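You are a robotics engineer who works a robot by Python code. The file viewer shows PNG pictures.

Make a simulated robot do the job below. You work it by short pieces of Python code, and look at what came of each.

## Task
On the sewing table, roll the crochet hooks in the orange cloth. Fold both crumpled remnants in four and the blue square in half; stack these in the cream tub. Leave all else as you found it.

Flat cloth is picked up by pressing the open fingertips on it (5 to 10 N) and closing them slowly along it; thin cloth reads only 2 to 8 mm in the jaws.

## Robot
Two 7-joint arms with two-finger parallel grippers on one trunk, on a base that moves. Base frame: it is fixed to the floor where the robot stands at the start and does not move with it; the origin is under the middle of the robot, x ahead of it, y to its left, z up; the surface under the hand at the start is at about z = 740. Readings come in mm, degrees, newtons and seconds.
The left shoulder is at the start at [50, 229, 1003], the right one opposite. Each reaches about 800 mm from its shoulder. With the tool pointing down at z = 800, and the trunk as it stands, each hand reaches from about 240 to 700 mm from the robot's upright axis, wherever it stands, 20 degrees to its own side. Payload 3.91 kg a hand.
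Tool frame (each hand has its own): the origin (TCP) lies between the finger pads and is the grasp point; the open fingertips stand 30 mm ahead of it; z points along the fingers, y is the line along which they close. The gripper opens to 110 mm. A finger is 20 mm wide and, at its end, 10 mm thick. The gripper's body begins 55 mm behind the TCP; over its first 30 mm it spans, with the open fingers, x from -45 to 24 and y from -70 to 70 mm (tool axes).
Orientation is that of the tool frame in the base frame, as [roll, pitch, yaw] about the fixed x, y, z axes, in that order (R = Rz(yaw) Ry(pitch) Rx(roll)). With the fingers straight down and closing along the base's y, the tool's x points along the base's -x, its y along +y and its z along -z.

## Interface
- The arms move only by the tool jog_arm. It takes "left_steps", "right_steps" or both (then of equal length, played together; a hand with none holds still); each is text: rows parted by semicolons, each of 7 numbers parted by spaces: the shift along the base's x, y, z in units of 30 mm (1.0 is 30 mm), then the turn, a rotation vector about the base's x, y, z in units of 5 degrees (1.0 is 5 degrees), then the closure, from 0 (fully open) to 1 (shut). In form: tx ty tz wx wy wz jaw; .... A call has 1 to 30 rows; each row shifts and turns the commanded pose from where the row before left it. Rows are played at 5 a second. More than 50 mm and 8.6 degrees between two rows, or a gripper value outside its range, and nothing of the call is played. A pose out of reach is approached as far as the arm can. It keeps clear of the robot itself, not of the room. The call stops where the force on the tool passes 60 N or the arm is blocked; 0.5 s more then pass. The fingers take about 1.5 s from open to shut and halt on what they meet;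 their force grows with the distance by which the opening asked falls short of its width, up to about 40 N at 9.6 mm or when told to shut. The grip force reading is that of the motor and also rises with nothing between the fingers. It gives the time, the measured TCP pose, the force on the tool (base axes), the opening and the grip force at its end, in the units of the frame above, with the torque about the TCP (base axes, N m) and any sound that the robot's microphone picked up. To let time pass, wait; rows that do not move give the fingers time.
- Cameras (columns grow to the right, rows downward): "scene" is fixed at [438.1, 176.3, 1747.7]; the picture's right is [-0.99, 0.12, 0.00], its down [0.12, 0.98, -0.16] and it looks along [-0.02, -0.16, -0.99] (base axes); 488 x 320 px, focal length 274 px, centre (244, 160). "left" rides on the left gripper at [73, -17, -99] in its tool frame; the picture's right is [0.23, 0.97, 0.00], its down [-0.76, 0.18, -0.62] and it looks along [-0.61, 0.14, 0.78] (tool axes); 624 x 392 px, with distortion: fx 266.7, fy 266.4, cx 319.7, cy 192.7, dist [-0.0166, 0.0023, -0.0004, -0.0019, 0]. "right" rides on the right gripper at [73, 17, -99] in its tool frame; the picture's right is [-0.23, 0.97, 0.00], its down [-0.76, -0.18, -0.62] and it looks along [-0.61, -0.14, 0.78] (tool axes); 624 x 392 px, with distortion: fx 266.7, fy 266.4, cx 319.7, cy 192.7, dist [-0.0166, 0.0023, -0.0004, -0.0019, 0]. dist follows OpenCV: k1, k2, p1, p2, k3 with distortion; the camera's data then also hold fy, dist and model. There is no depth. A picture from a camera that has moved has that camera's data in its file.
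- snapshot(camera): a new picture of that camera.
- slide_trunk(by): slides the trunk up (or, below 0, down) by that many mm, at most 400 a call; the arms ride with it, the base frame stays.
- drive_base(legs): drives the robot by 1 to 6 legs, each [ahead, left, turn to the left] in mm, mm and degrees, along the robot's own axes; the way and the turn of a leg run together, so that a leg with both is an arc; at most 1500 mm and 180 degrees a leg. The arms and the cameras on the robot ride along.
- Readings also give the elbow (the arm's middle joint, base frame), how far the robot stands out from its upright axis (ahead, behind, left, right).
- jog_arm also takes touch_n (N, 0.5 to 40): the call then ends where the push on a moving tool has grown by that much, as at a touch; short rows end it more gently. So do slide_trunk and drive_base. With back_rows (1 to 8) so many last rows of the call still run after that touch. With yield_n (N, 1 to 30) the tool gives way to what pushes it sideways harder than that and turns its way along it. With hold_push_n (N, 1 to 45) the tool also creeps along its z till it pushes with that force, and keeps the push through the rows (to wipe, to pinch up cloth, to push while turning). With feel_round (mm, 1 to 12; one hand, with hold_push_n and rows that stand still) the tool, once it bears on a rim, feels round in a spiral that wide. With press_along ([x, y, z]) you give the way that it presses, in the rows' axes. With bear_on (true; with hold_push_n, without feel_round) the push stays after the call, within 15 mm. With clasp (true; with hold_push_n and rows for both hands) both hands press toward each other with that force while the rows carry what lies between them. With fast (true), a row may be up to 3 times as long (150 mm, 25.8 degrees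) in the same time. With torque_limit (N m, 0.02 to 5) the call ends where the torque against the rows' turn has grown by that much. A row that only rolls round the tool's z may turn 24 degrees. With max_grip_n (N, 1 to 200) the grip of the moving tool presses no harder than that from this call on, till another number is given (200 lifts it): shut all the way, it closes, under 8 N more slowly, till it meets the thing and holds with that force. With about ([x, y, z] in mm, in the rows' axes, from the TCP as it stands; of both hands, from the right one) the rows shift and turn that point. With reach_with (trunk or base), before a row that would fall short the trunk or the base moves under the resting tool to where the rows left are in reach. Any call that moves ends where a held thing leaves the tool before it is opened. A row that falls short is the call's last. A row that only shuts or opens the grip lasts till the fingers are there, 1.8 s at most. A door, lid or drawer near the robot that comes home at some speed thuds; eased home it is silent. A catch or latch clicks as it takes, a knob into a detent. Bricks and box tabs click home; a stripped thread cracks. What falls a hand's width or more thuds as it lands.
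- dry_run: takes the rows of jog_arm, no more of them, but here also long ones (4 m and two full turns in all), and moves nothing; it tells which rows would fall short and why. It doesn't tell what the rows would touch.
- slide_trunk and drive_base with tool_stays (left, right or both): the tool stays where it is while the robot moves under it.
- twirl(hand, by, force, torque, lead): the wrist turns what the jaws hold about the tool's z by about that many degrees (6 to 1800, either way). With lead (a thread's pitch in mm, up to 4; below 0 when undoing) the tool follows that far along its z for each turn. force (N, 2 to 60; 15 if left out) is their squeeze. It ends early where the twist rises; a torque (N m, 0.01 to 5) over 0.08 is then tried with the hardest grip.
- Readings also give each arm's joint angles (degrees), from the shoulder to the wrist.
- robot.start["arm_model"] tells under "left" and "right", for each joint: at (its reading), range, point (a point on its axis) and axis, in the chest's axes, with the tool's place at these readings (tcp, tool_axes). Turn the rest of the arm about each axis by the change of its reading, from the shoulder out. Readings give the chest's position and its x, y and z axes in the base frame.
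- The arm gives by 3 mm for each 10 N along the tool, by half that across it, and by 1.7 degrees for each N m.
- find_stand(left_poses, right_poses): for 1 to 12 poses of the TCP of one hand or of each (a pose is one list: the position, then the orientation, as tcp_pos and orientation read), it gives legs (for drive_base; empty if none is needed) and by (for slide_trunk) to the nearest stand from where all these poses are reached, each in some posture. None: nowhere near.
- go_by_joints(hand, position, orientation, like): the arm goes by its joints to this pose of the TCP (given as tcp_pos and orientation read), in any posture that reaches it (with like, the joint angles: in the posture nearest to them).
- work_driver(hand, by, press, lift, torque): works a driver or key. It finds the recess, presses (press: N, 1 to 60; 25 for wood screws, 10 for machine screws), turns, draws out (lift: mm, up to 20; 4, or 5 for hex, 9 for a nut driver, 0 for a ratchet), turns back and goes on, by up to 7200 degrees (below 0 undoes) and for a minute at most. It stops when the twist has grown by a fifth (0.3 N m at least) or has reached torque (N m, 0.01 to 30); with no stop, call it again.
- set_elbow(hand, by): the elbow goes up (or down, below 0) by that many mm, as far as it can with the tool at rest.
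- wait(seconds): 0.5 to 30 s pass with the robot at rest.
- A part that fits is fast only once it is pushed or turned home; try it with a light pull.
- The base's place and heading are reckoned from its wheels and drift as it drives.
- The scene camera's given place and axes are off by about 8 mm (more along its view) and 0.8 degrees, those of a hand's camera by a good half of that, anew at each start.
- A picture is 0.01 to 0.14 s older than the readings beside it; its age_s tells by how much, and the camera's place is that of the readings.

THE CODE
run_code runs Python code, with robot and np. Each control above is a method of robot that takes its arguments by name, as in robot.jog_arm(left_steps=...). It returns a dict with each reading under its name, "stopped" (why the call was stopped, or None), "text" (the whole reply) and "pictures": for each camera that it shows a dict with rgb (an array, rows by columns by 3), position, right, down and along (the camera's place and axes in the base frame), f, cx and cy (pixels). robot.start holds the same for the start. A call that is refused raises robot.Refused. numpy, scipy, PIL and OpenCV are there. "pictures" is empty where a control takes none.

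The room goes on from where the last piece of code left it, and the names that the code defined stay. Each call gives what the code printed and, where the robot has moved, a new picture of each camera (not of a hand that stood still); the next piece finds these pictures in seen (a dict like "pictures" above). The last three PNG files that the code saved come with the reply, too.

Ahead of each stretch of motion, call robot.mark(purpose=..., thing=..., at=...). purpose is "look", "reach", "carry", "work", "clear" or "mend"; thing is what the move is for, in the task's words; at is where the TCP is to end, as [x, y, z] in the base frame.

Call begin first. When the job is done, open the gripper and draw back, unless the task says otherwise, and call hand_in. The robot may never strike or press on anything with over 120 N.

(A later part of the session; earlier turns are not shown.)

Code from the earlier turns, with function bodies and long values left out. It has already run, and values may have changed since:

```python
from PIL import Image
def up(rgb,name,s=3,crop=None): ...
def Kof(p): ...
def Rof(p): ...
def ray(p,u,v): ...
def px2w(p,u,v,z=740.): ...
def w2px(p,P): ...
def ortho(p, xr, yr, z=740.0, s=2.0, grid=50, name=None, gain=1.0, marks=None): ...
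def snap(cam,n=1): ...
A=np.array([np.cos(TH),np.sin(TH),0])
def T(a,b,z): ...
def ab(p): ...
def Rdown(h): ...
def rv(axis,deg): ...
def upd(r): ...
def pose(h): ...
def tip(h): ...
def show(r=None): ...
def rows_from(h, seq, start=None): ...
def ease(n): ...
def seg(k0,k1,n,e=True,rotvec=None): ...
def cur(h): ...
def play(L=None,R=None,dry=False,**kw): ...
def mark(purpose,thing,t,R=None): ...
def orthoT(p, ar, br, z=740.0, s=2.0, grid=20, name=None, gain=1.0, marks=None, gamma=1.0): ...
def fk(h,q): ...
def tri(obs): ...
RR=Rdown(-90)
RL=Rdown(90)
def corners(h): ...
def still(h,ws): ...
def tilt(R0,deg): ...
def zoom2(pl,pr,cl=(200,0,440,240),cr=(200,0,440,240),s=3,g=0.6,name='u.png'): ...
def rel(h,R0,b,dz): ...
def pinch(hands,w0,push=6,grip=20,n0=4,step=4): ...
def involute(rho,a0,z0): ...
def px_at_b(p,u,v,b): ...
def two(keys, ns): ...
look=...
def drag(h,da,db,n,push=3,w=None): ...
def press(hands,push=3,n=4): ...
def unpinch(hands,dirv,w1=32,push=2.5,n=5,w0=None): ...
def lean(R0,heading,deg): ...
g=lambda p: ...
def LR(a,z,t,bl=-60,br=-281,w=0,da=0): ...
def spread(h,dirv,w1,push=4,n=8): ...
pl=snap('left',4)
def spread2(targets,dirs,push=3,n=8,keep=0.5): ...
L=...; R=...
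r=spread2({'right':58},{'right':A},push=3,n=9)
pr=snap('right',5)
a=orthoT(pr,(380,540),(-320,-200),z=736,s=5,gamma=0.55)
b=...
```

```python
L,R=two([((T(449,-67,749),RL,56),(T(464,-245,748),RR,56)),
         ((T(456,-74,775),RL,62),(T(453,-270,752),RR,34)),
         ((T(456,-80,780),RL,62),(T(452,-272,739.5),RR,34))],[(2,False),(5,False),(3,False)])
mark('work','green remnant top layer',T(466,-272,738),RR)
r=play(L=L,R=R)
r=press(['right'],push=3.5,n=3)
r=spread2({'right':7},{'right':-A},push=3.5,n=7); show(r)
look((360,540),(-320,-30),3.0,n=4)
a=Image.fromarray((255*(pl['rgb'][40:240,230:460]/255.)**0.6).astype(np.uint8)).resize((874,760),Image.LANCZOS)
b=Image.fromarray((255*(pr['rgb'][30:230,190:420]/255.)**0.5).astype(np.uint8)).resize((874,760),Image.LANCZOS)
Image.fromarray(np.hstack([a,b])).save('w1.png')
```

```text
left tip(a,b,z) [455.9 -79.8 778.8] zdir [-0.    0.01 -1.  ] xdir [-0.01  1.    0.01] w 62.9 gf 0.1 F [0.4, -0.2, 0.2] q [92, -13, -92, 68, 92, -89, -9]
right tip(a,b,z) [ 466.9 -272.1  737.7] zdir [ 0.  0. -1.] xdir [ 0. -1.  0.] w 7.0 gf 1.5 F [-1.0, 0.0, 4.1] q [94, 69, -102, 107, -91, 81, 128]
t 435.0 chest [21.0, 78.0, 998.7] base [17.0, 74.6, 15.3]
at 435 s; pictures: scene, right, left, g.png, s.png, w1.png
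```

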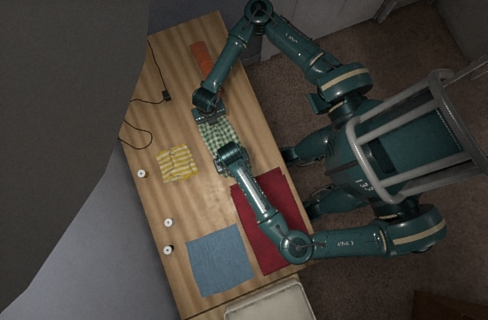

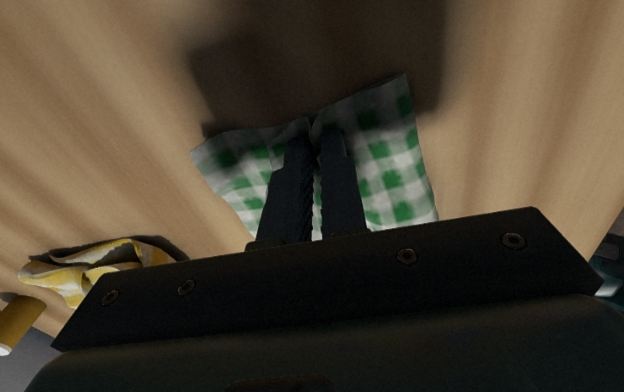

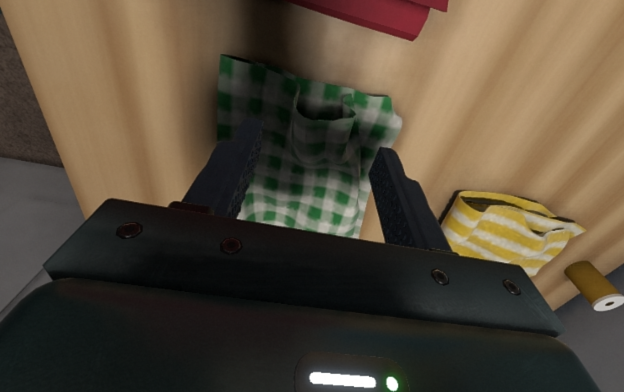

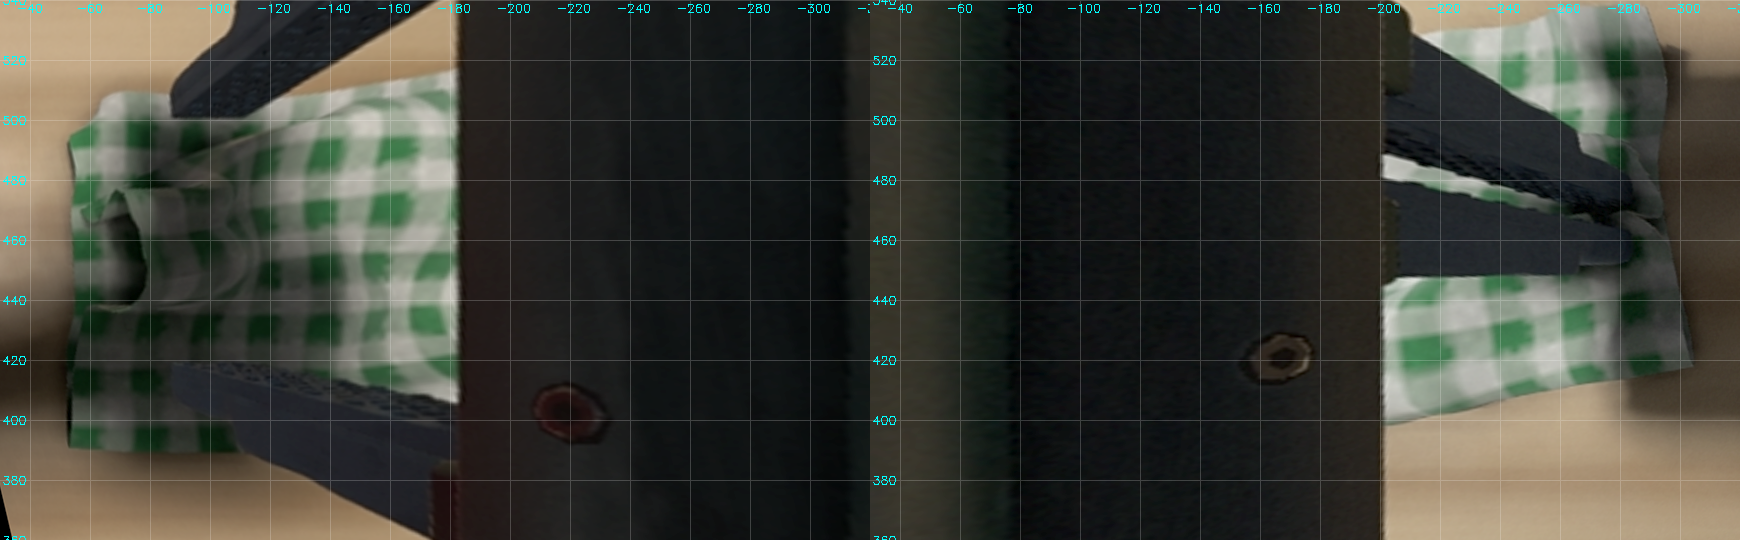

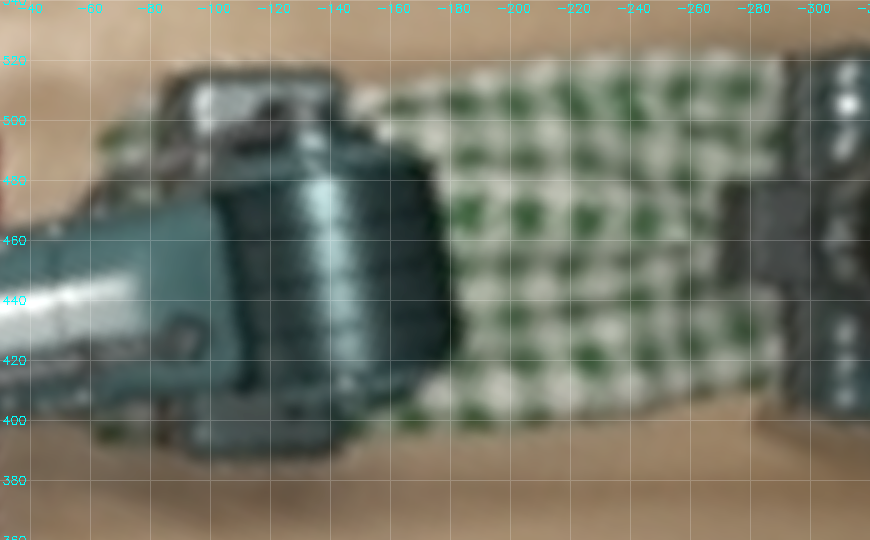

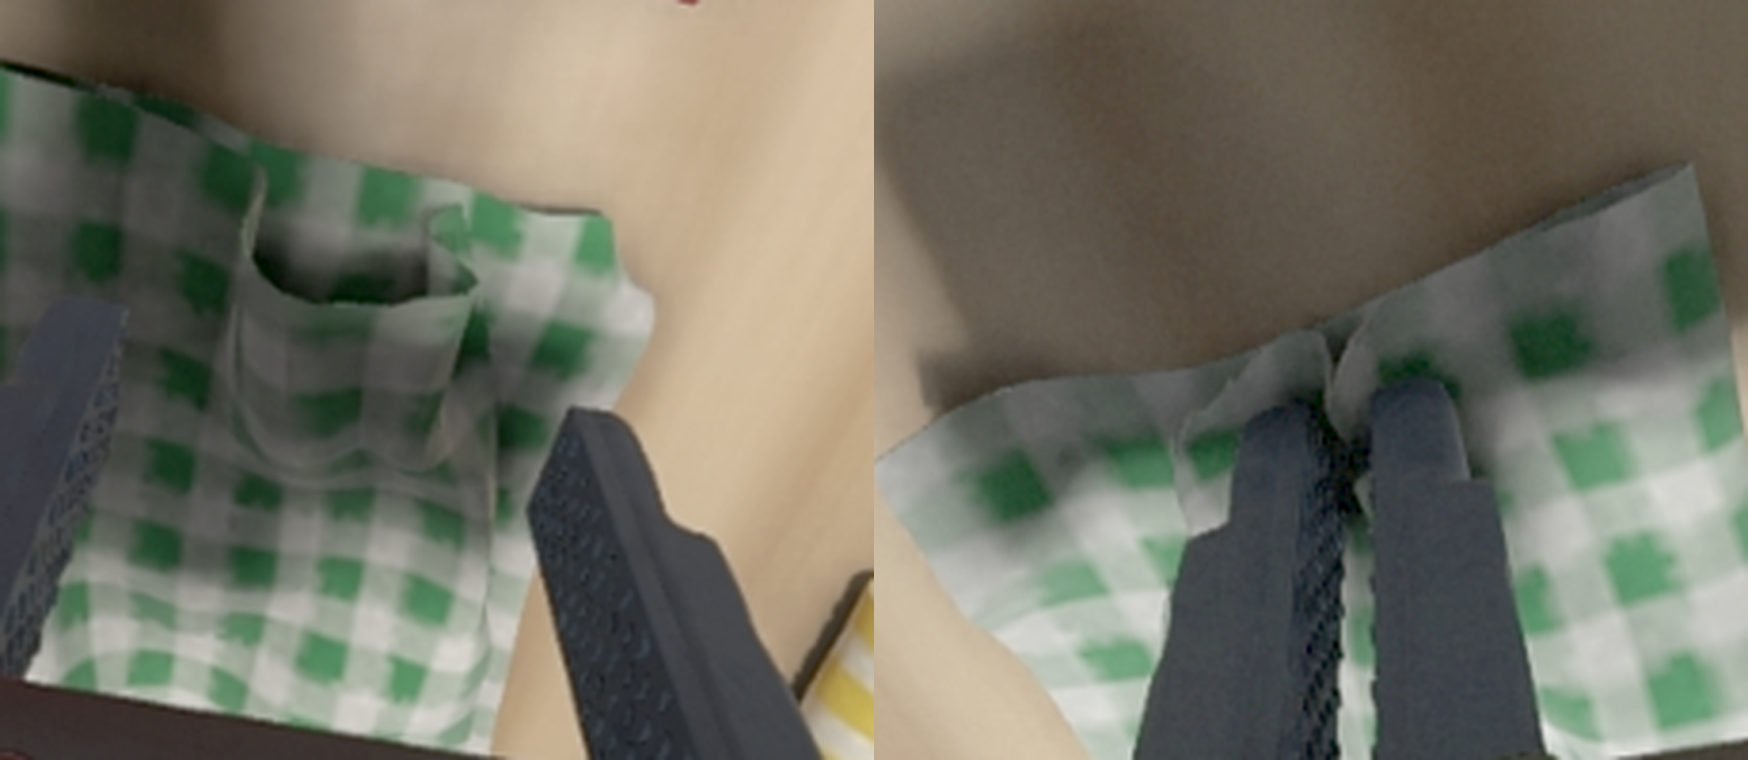

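```python
pr=snap('right',12)
im=pr['rgb'][70:170,250:420].astype(float)
im=np.clip((im-10)/100.,0,1)**0.7*255
Image.fromarray(im.astype(np.uint8)).resize((1530,900),Image.LANCZOS).save('w1.png')
```

```text
at 435 s; pictures: w1.png
```

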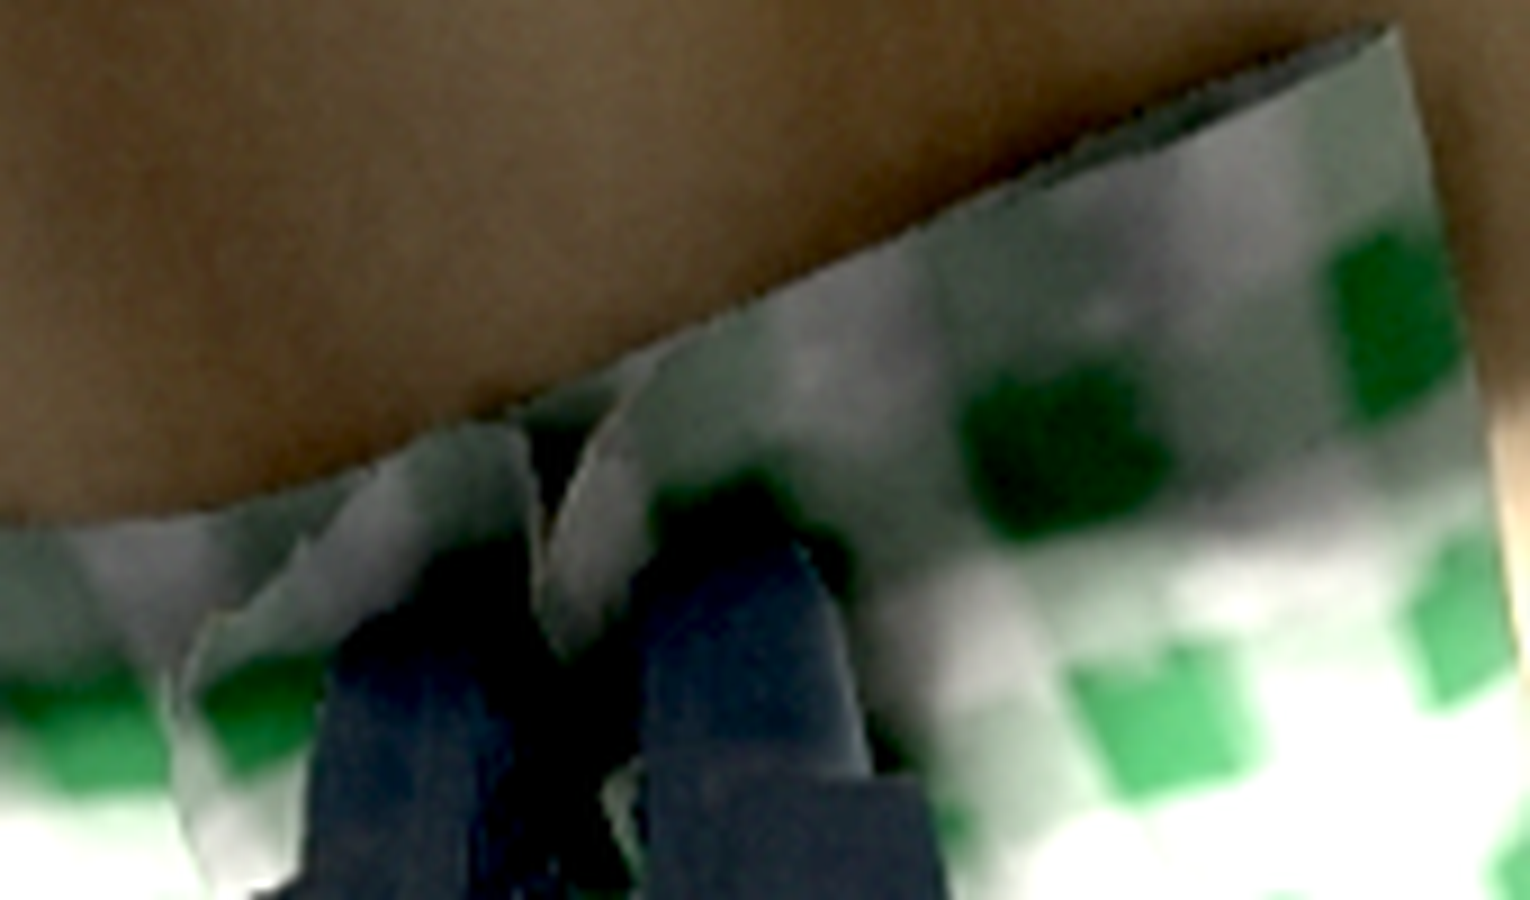

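```python
mark('work','green remnant top layer',T(482,-272,738),RR)
r=spread2({'right':38},{'right':A},push=3.5,n=8)
k0=cur('right'); k1=(k0[0]+T(0,0,30),RR,50)
r=play(R=seg(k0,k1,4)); show(r)
look((360,550),(-320,-30),3.0,n=4)
```

```text
left tip(a,b,z) [456.1 -79.9 778.7] zdir [-0.    0.01 -1.  ] xdir [-0.01  1.    0.01] w 62.9 gf 0.1 F [0.5, -0.3, 0.2] q [92, -13, -92, 68, 92, -89, -9]
right tip(a,b,z) [ 482.9 -272.3  766.4] zdir [-0.  0. -1.] xdir [ 0. -1. -0.] w 51.0 gf 0.0 F [0.1, -0.1, -0.4] q [96, 67, -99, 104, -88, 86, 127]
t 438.7 chest [21.3, 77.8, 998.7] base [17.0, 74.6, 15.3]
at 439 s; pictures: scene, right, g.png, s.png
```

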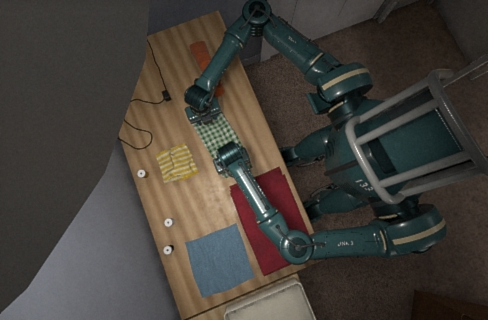

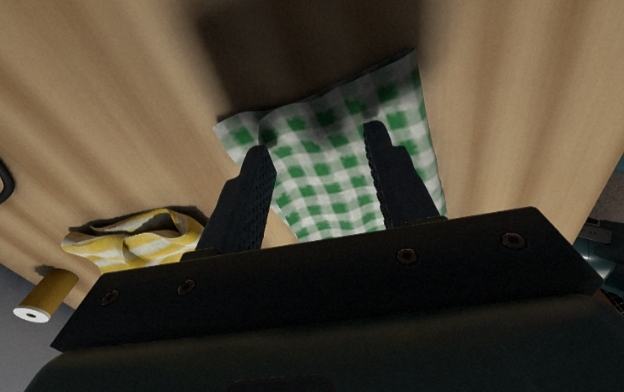

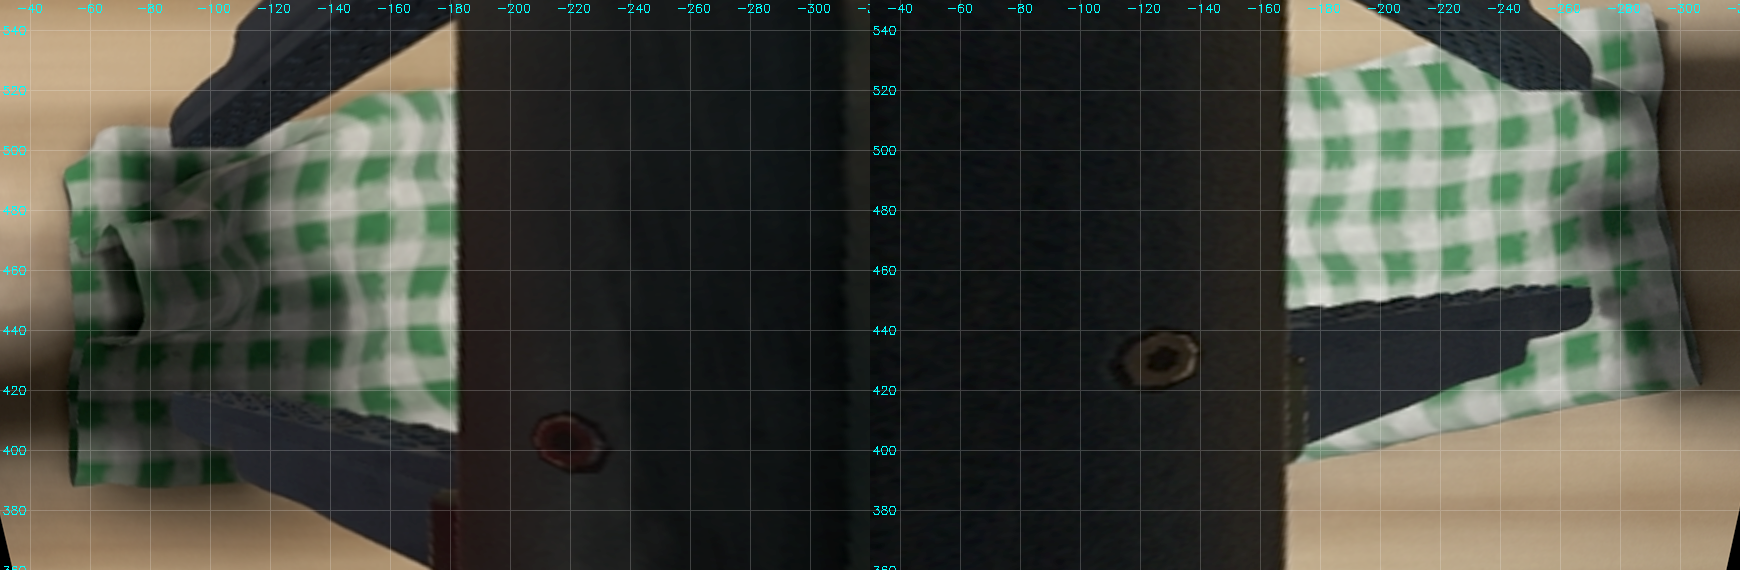

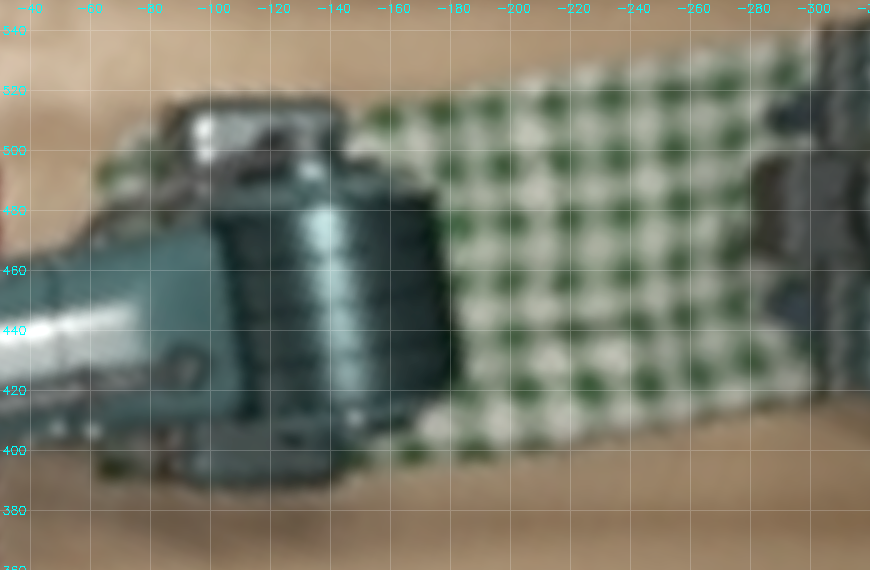

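```python
k0=cur('left'); k1=(T(442,-70,772),RL,42); k2=(T(441,-70,742.5),RL,42)
mark('work','green remnant top-left corner',T(456,-70,740),RL)
r=play(L=seg(k0,k1,3)+seg(k1,k2,4))
r=press(['left'],push=3,n=3)
pl0=snap('left',3)
r=spread2({'left':76},{'left':A},push=3,n=8)
pl=snap('left',3); show(r)
f=lambda p:np.array(Image.fromarray((255*(p['rgb'][50:240,230:460]/255.)**0.6).astype(np.uint8)).resize((874,722),Image.LANCZOS))
Image.fromarray(np.hstack([f(pl0),f(pl)])).save('w1.png')
orthoT(pl,(370,540),(-150,-30),z=741,s=5,gamma=0.65,name='g.png')
```

```text
left tip(a,b,z) [457.  -69.9 740.1] zdir [-0.   -0.01 -1.  ] xdir [ 0.    1.   -0.01] w 75.7 gf 0.0 F [-0.7, -0.6, 2.6] q [87, -11, -94, 70, 89, -85, -9]
right tip(a,b,z) [ 482.7 -272.3  766.3] zdir [-0.  0. -1.] xdir [ 0. -1. -0.] w 51.0 gf 0.0 F [0.2, -0.1, -0.5] q [96, 67, -100, 104, -88, 86, 127]
t 443.2 chest [21.2, 77.8, 998.7] base [17.0, 74.5, 15.3]
at 443 s; pictures: scene, left, w1.png, g.png
```

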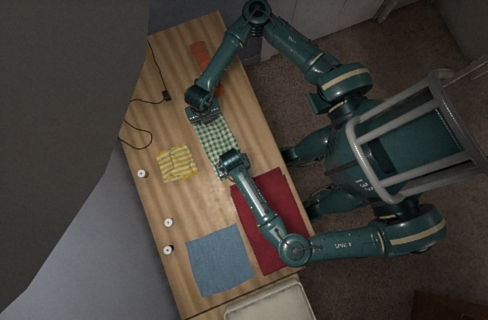

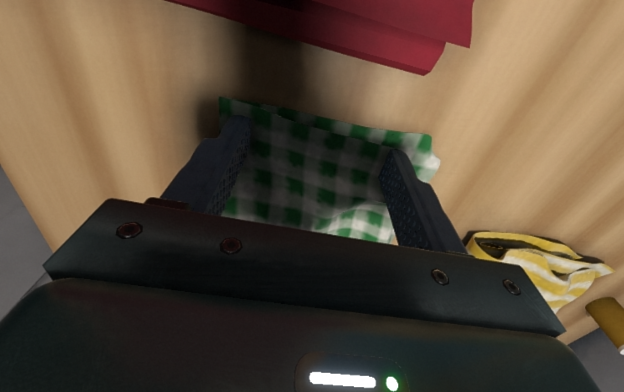

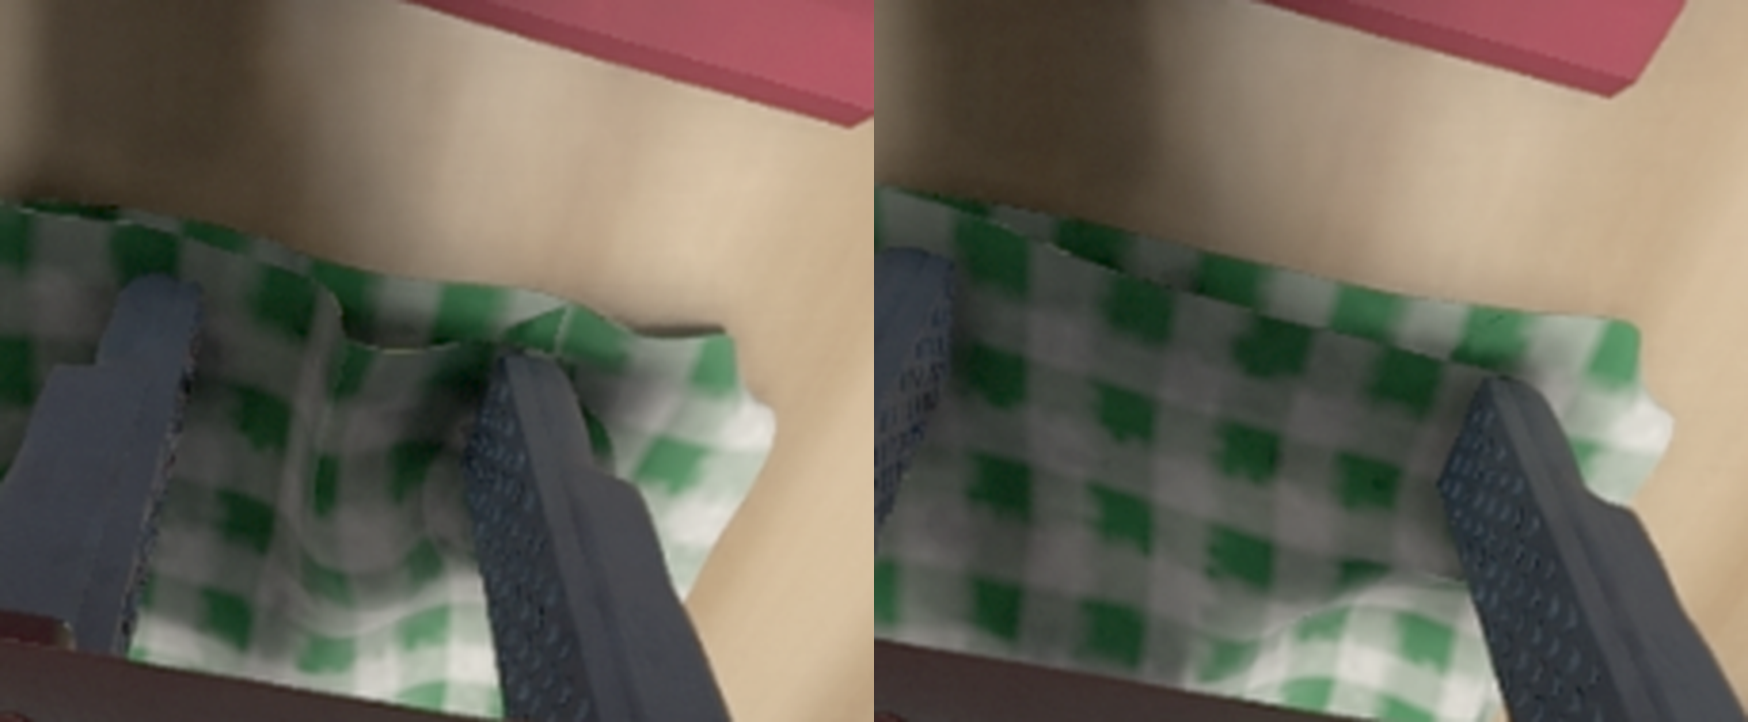

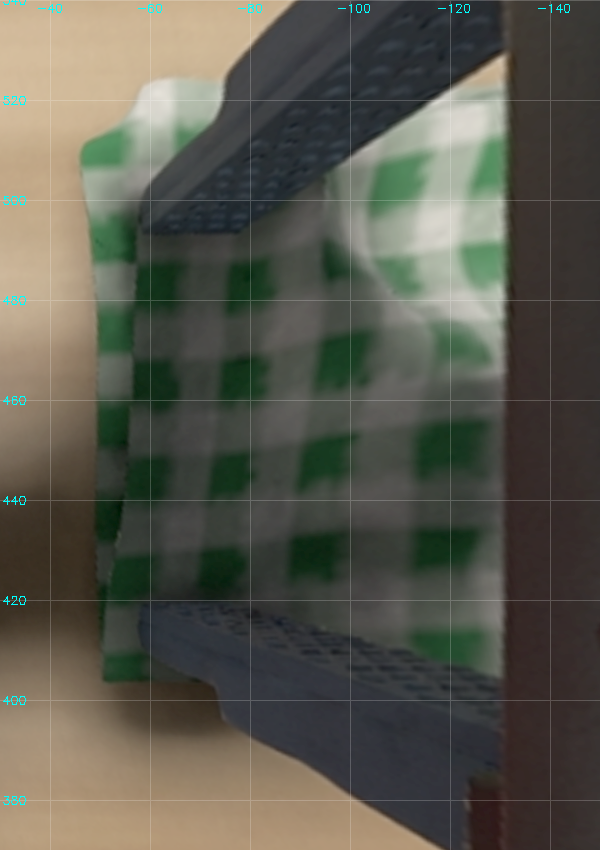

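```python
k1=(T(481,-275,739.5),RR,34)
mark('work','green remnant top layer',T(505,-275,738),RR)
r=play(R=seg(cur('right'),k1,4))
r=press(['right'],push=3.5,n=3)
r=spread2({'right':10},{'right':-A},push=3.5,n=6)
pr0=snap('right',3)
r=spread2({'right':35},{'right':A},push=3.5,n=6)
L,R=two([((T(457,-70,775),RL,74),(T(505,-275,772),RR,60))],[(4,True)])
mark('clear','green remnant',L[-1][0],RL)
r=play(L=L,R=R); show(r)
look((380,570),(-320,-30),3.0,n=4)
f=lambda p:np.array(Image.fromarray((255*(p['rgb'][40:230,190:420]/255.)**0.55).astype(np.uint8)).resize((874,722),Image.LANCZOS))
Image.fromarray(np.hstack([f(pr0),f(pr)])).save('w1.png')
```

```text
left tip(a,b,z) [457.6 -70.2 774. ] zdir [ 0.  0. -1.] xdir [0. 1. 0.] w 72.8 gf 0.1 F [0.2, -0.1, 0.1] q [90, -11, -91, 71, 91, -89, -9]
right tip(a,b,z) [ 505.  -275.9  769.1] zdir [-0.  0. -1.] xdir [-0. -1. -0.] w 59.7 gf 0.0 F [0.4, 0.0, -0.4] q [95, 64, -98, 98, -88, 86, 124]
t 449.7 chest [21.4, 77.8, 998.7] base [17.0, 74.6, 15.3]
at 450 s; pictures: scene, right, left, g.png, s.png, w1.png
```

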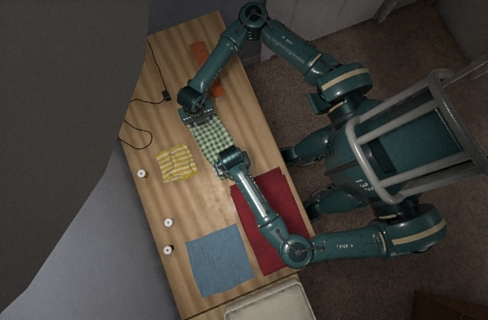

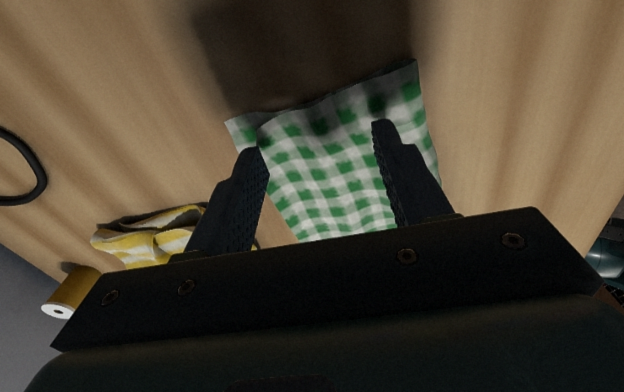

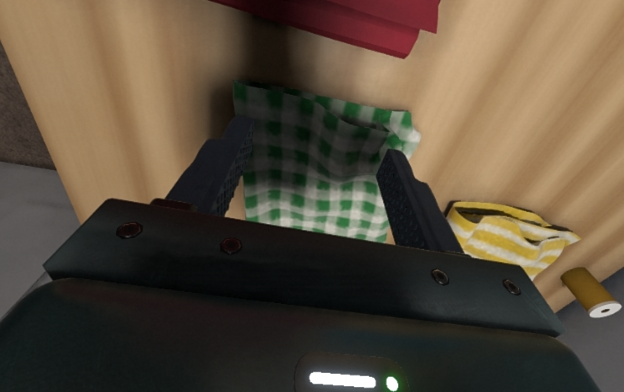

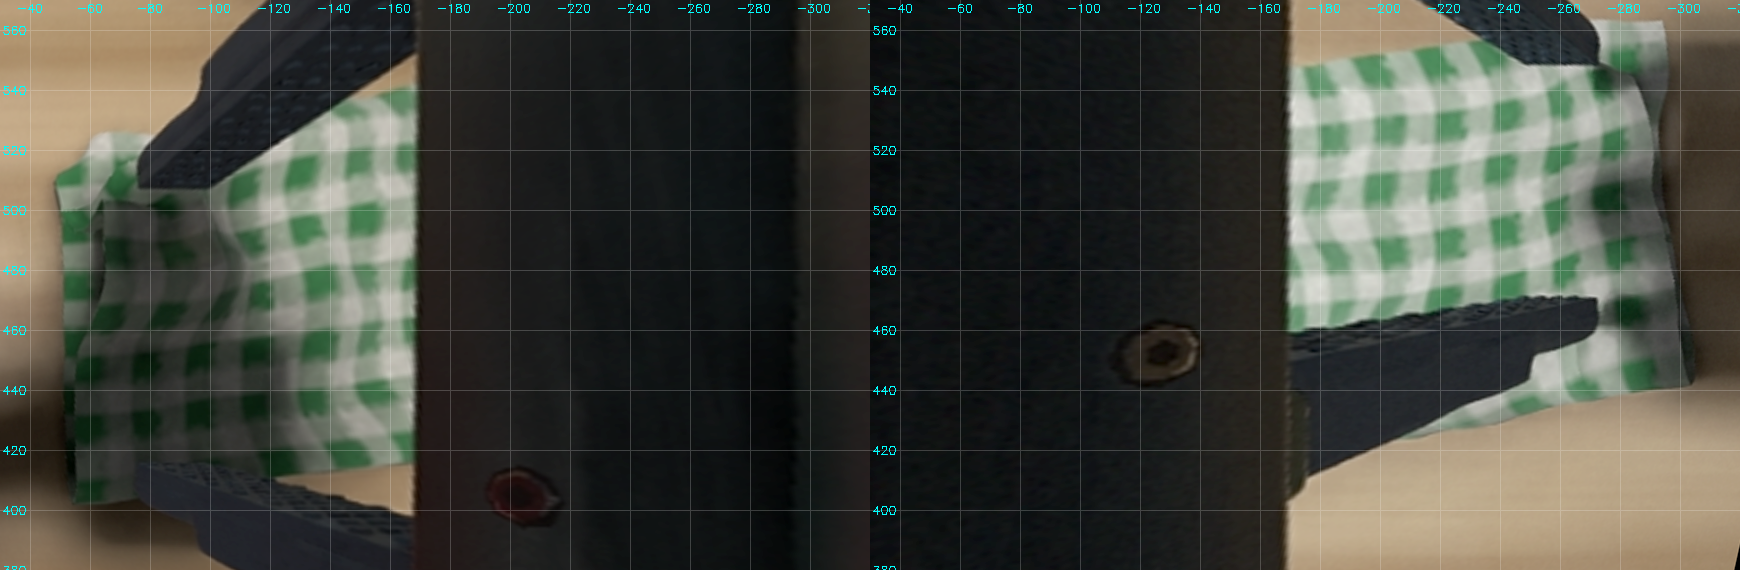

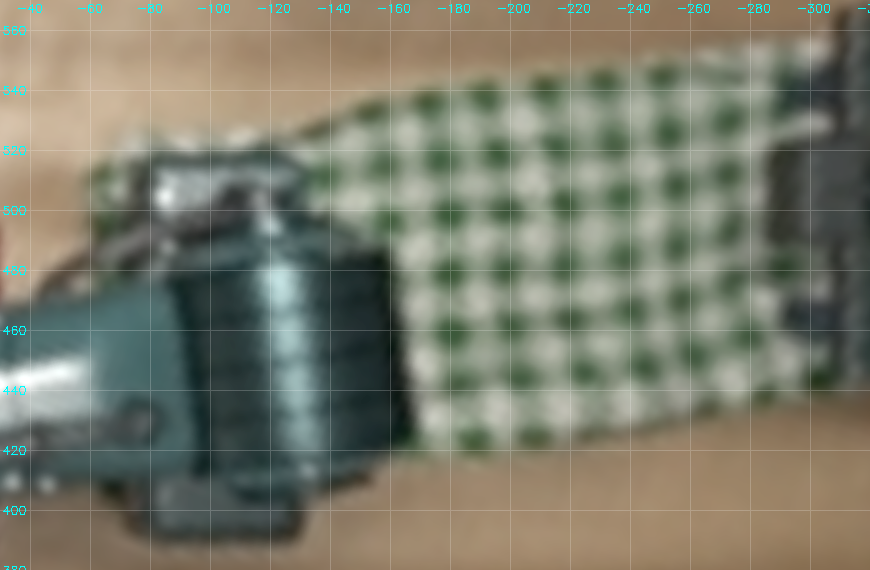

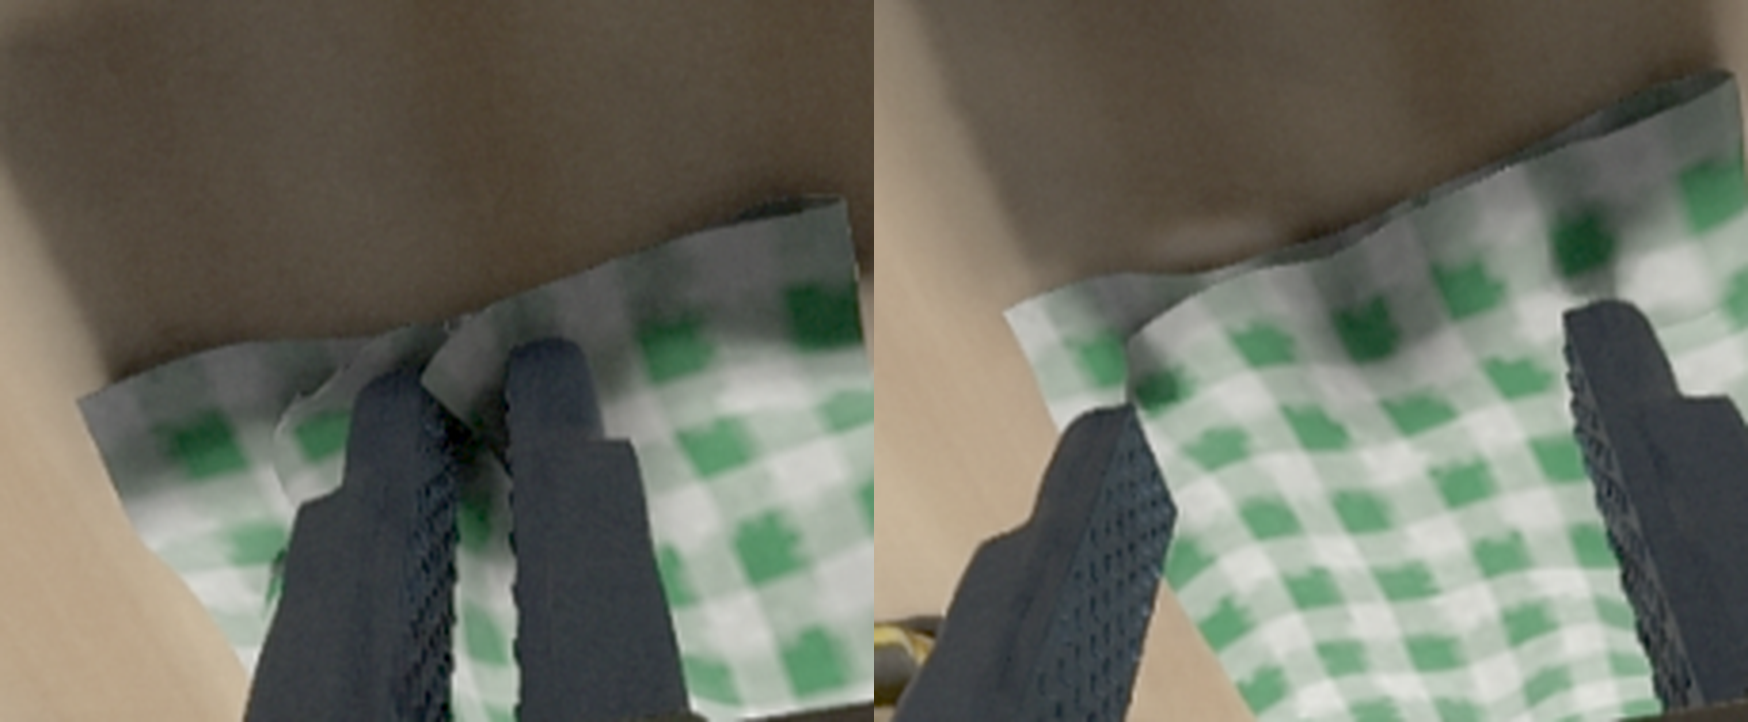

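```python
ps=snap('scene',10)
orthoT(ps,(260,840),(-60,480),z=740,s=2.0,name='s.png',gamma=0.8)
Image.fromarray(ps['rgb'][200:320,160:340]).resize((1440,960),Image.LANCZOS).save('w1.png')
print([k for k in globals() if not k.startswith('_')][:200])
print(robot.start['pictures'].keys())
st=robot.start['pictures']
Image.fromarray(np.vstack([st['left']['rgb'],st['right']['rgb']])).resize((936,1176),Image.BICUBIC).save('w2.png')
```

```text
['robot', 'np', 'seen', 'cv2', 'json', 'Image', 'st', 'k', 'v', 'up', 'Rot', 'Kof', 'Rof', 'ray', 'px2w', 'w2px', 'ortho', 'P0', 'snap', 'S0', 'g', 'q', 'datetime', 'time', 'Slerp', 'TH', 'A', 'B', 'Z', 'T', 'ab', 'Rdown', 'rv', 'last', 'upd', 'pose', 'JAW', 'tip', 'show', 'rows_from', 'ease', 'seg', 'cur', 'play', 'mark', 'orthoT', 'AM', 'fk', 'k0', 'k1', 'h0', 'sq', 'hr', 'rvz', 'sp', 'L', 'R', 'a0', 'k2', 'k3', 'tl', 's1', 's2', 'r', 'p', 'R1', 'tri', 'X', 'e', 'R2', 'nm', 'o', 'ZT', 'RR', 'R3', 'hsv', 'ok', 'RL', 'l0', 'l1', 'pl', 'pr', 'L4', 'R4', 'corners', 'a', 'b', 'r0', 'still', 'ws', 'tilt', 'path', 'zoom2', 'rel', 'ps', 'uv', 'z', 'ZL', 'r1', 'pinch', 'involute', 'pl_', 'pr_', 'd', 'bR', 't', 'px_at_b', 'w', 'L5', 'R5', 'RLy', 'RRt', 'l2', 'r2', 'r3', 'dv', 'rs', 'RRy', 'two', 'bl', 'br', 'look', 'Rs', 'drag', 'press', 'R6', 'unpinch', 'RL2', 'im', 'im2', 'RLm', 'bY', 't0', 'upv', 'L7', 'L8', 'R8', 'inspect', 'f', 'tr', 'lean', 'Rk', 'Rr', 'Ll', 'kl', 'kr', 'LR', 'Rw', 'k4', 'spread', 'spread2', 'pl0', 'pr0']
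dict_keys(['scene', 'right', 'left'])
at 450 s; pictures: s.png, w1.png, w2.png
```

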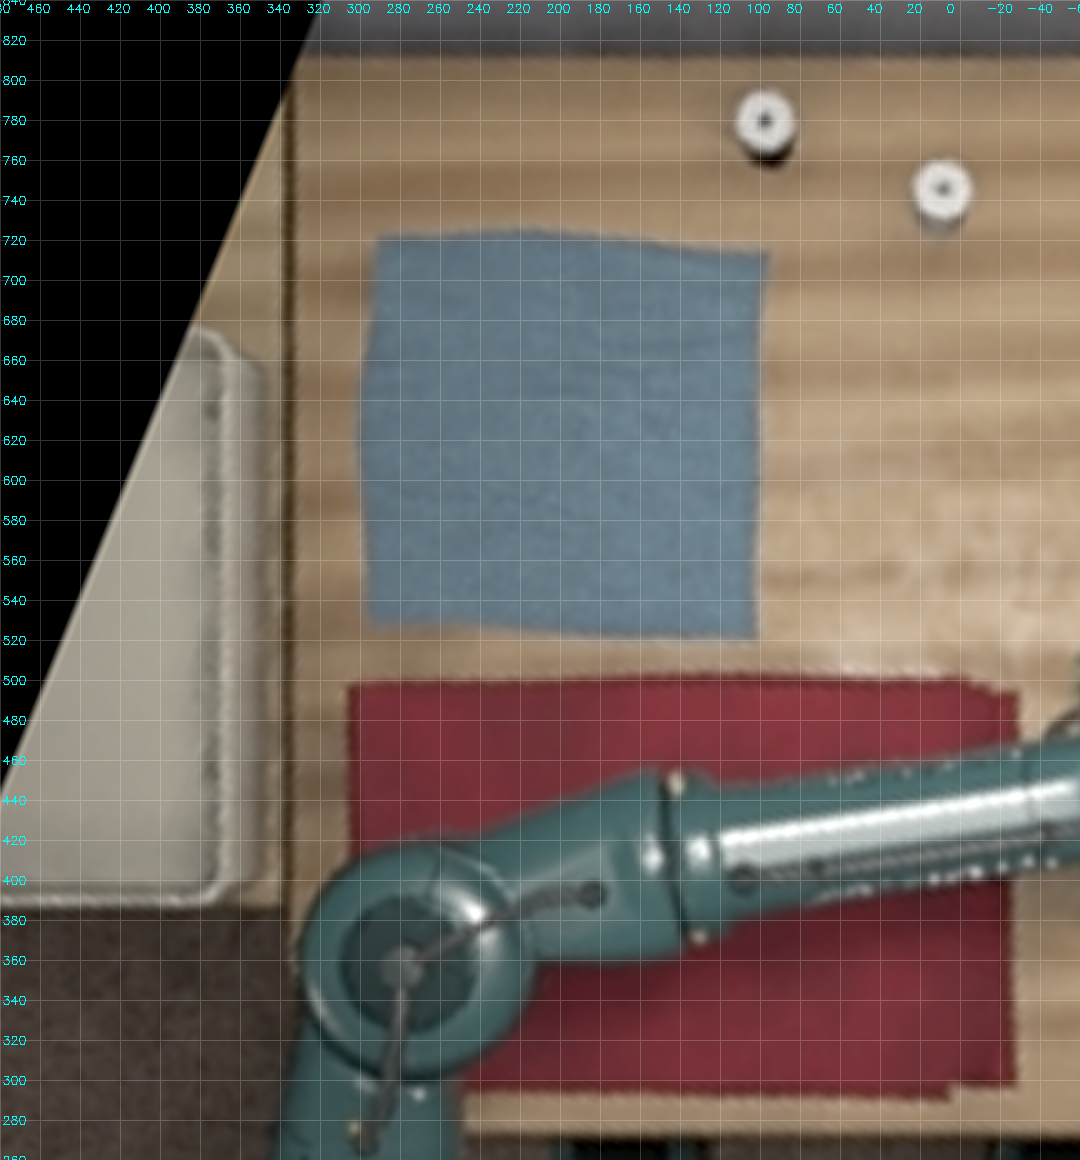

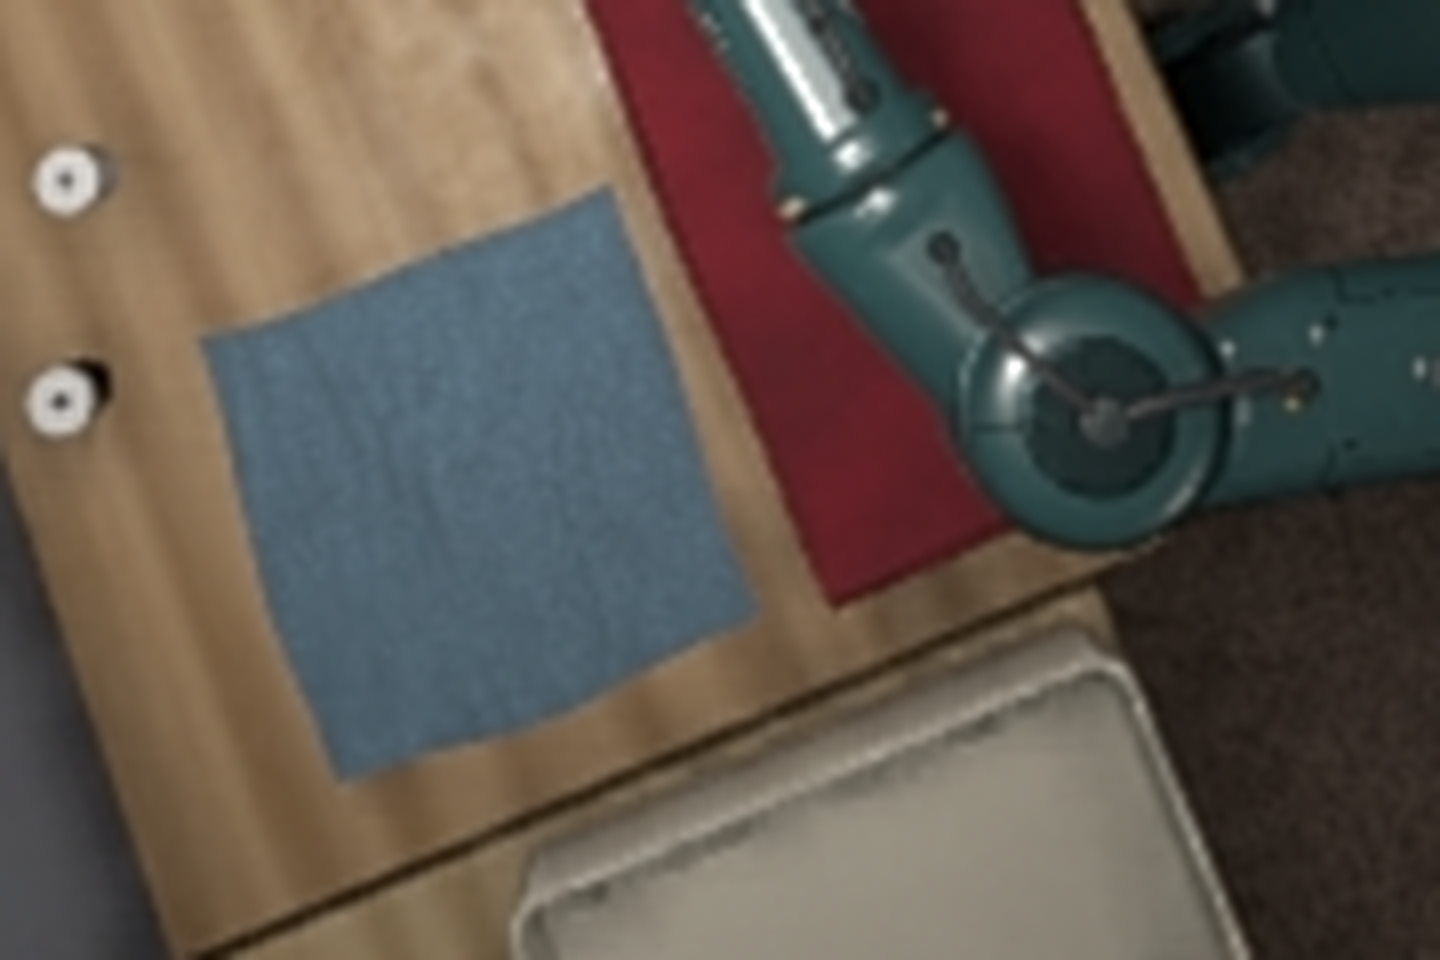

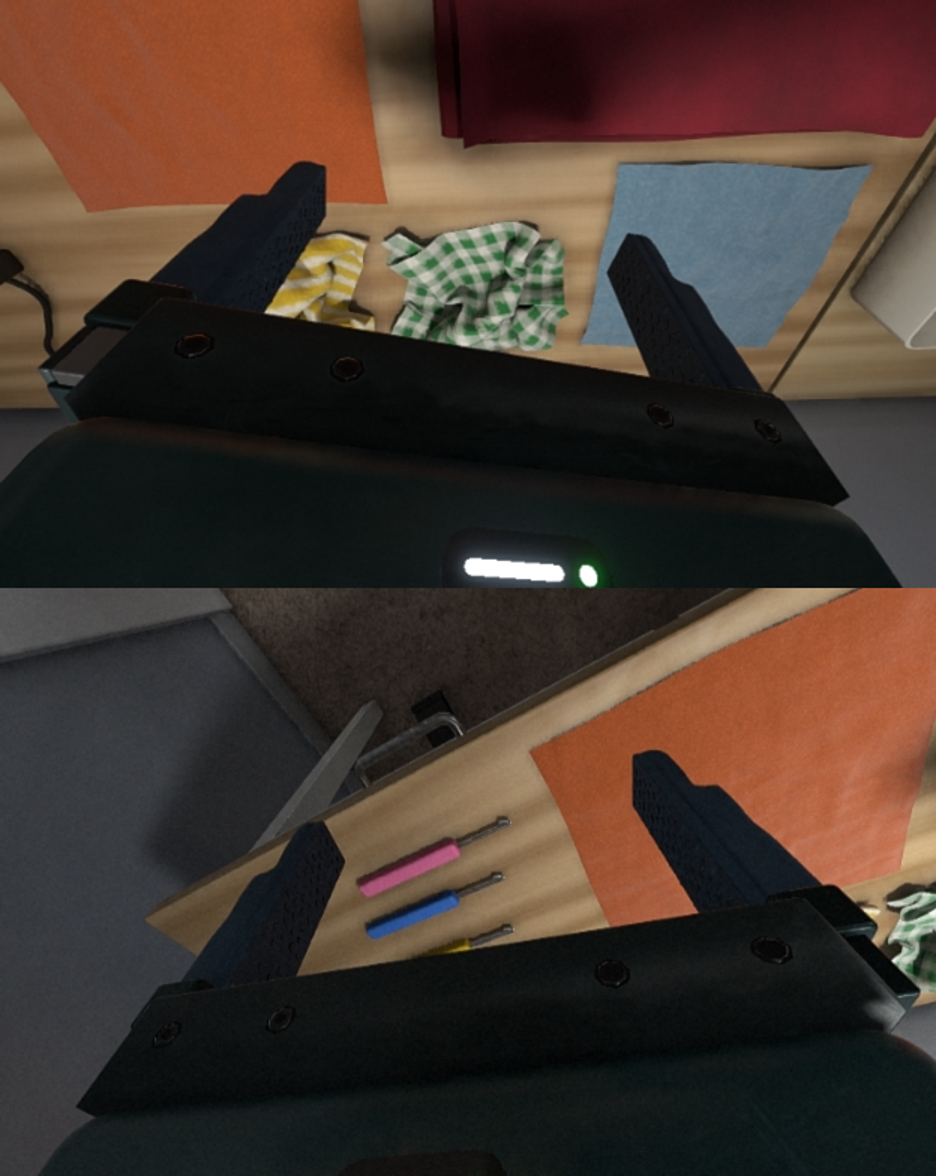

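```python
Rb=Rdown(179)
l0,r0=cur('left'),cur('right')
kl1=(T(470,-45,825),Rdown(100),66); kl2=(T(600,215,870),Rb,48)
kr1=(T(490,-290,825),RR,60); kr2=(T(400,-350,880),RR,60)
L,R=two([(kl1,kr1),(kl2,kr2)],[(3,False),(15,True)])
r=play(L=L,R=R,dry=True)
if 'every row' in r['text']:
    mark('reach','blue square',T(621,204,739),Rb)
    r=play(L=L,R=R); show(r)
    pl=snap('left',5); PT1=pl
    Image.fromarray(pl['rgb']).resize((1560,980),Image.LANCZOS).save('w1.png')
    orthoT(pl,(380,820),(60,640),z=740,s=2.0,name='g.png',gamma=0.9)
    ps=snap('scene',6); orthoT(ps,(360,740),(-340,0),z=742,s=2.6,name='s.png',gamma=0.8)
```

```text
every row is in reach
left tip(a,b,z) [600.  215.4 870.3] zdir [ 0. -0. -1.] xdir [-1.    0.02 -0.  ] w 49.3 gf 0.1 F [0.4, -0.6, 0.2] q [99, 25, -88, 70, 96, -98, 44]
right tip(a,b,z) [ 400.5 -348.9  880. ] zdir [-0. -0. -1.] xdir [ 0. -1.  0.] w 59.7 gf 0.2 F [0.1, 0.0, 0.0] q [106, 85, -88, 112, -82, 107, 118]
t 453.8 chest [21.4, 77.8, 998.7] base [17.0, 74.6, 15.3]
at 454 s; pictures: scene, right, left, w1.png, g.png, s.png
```

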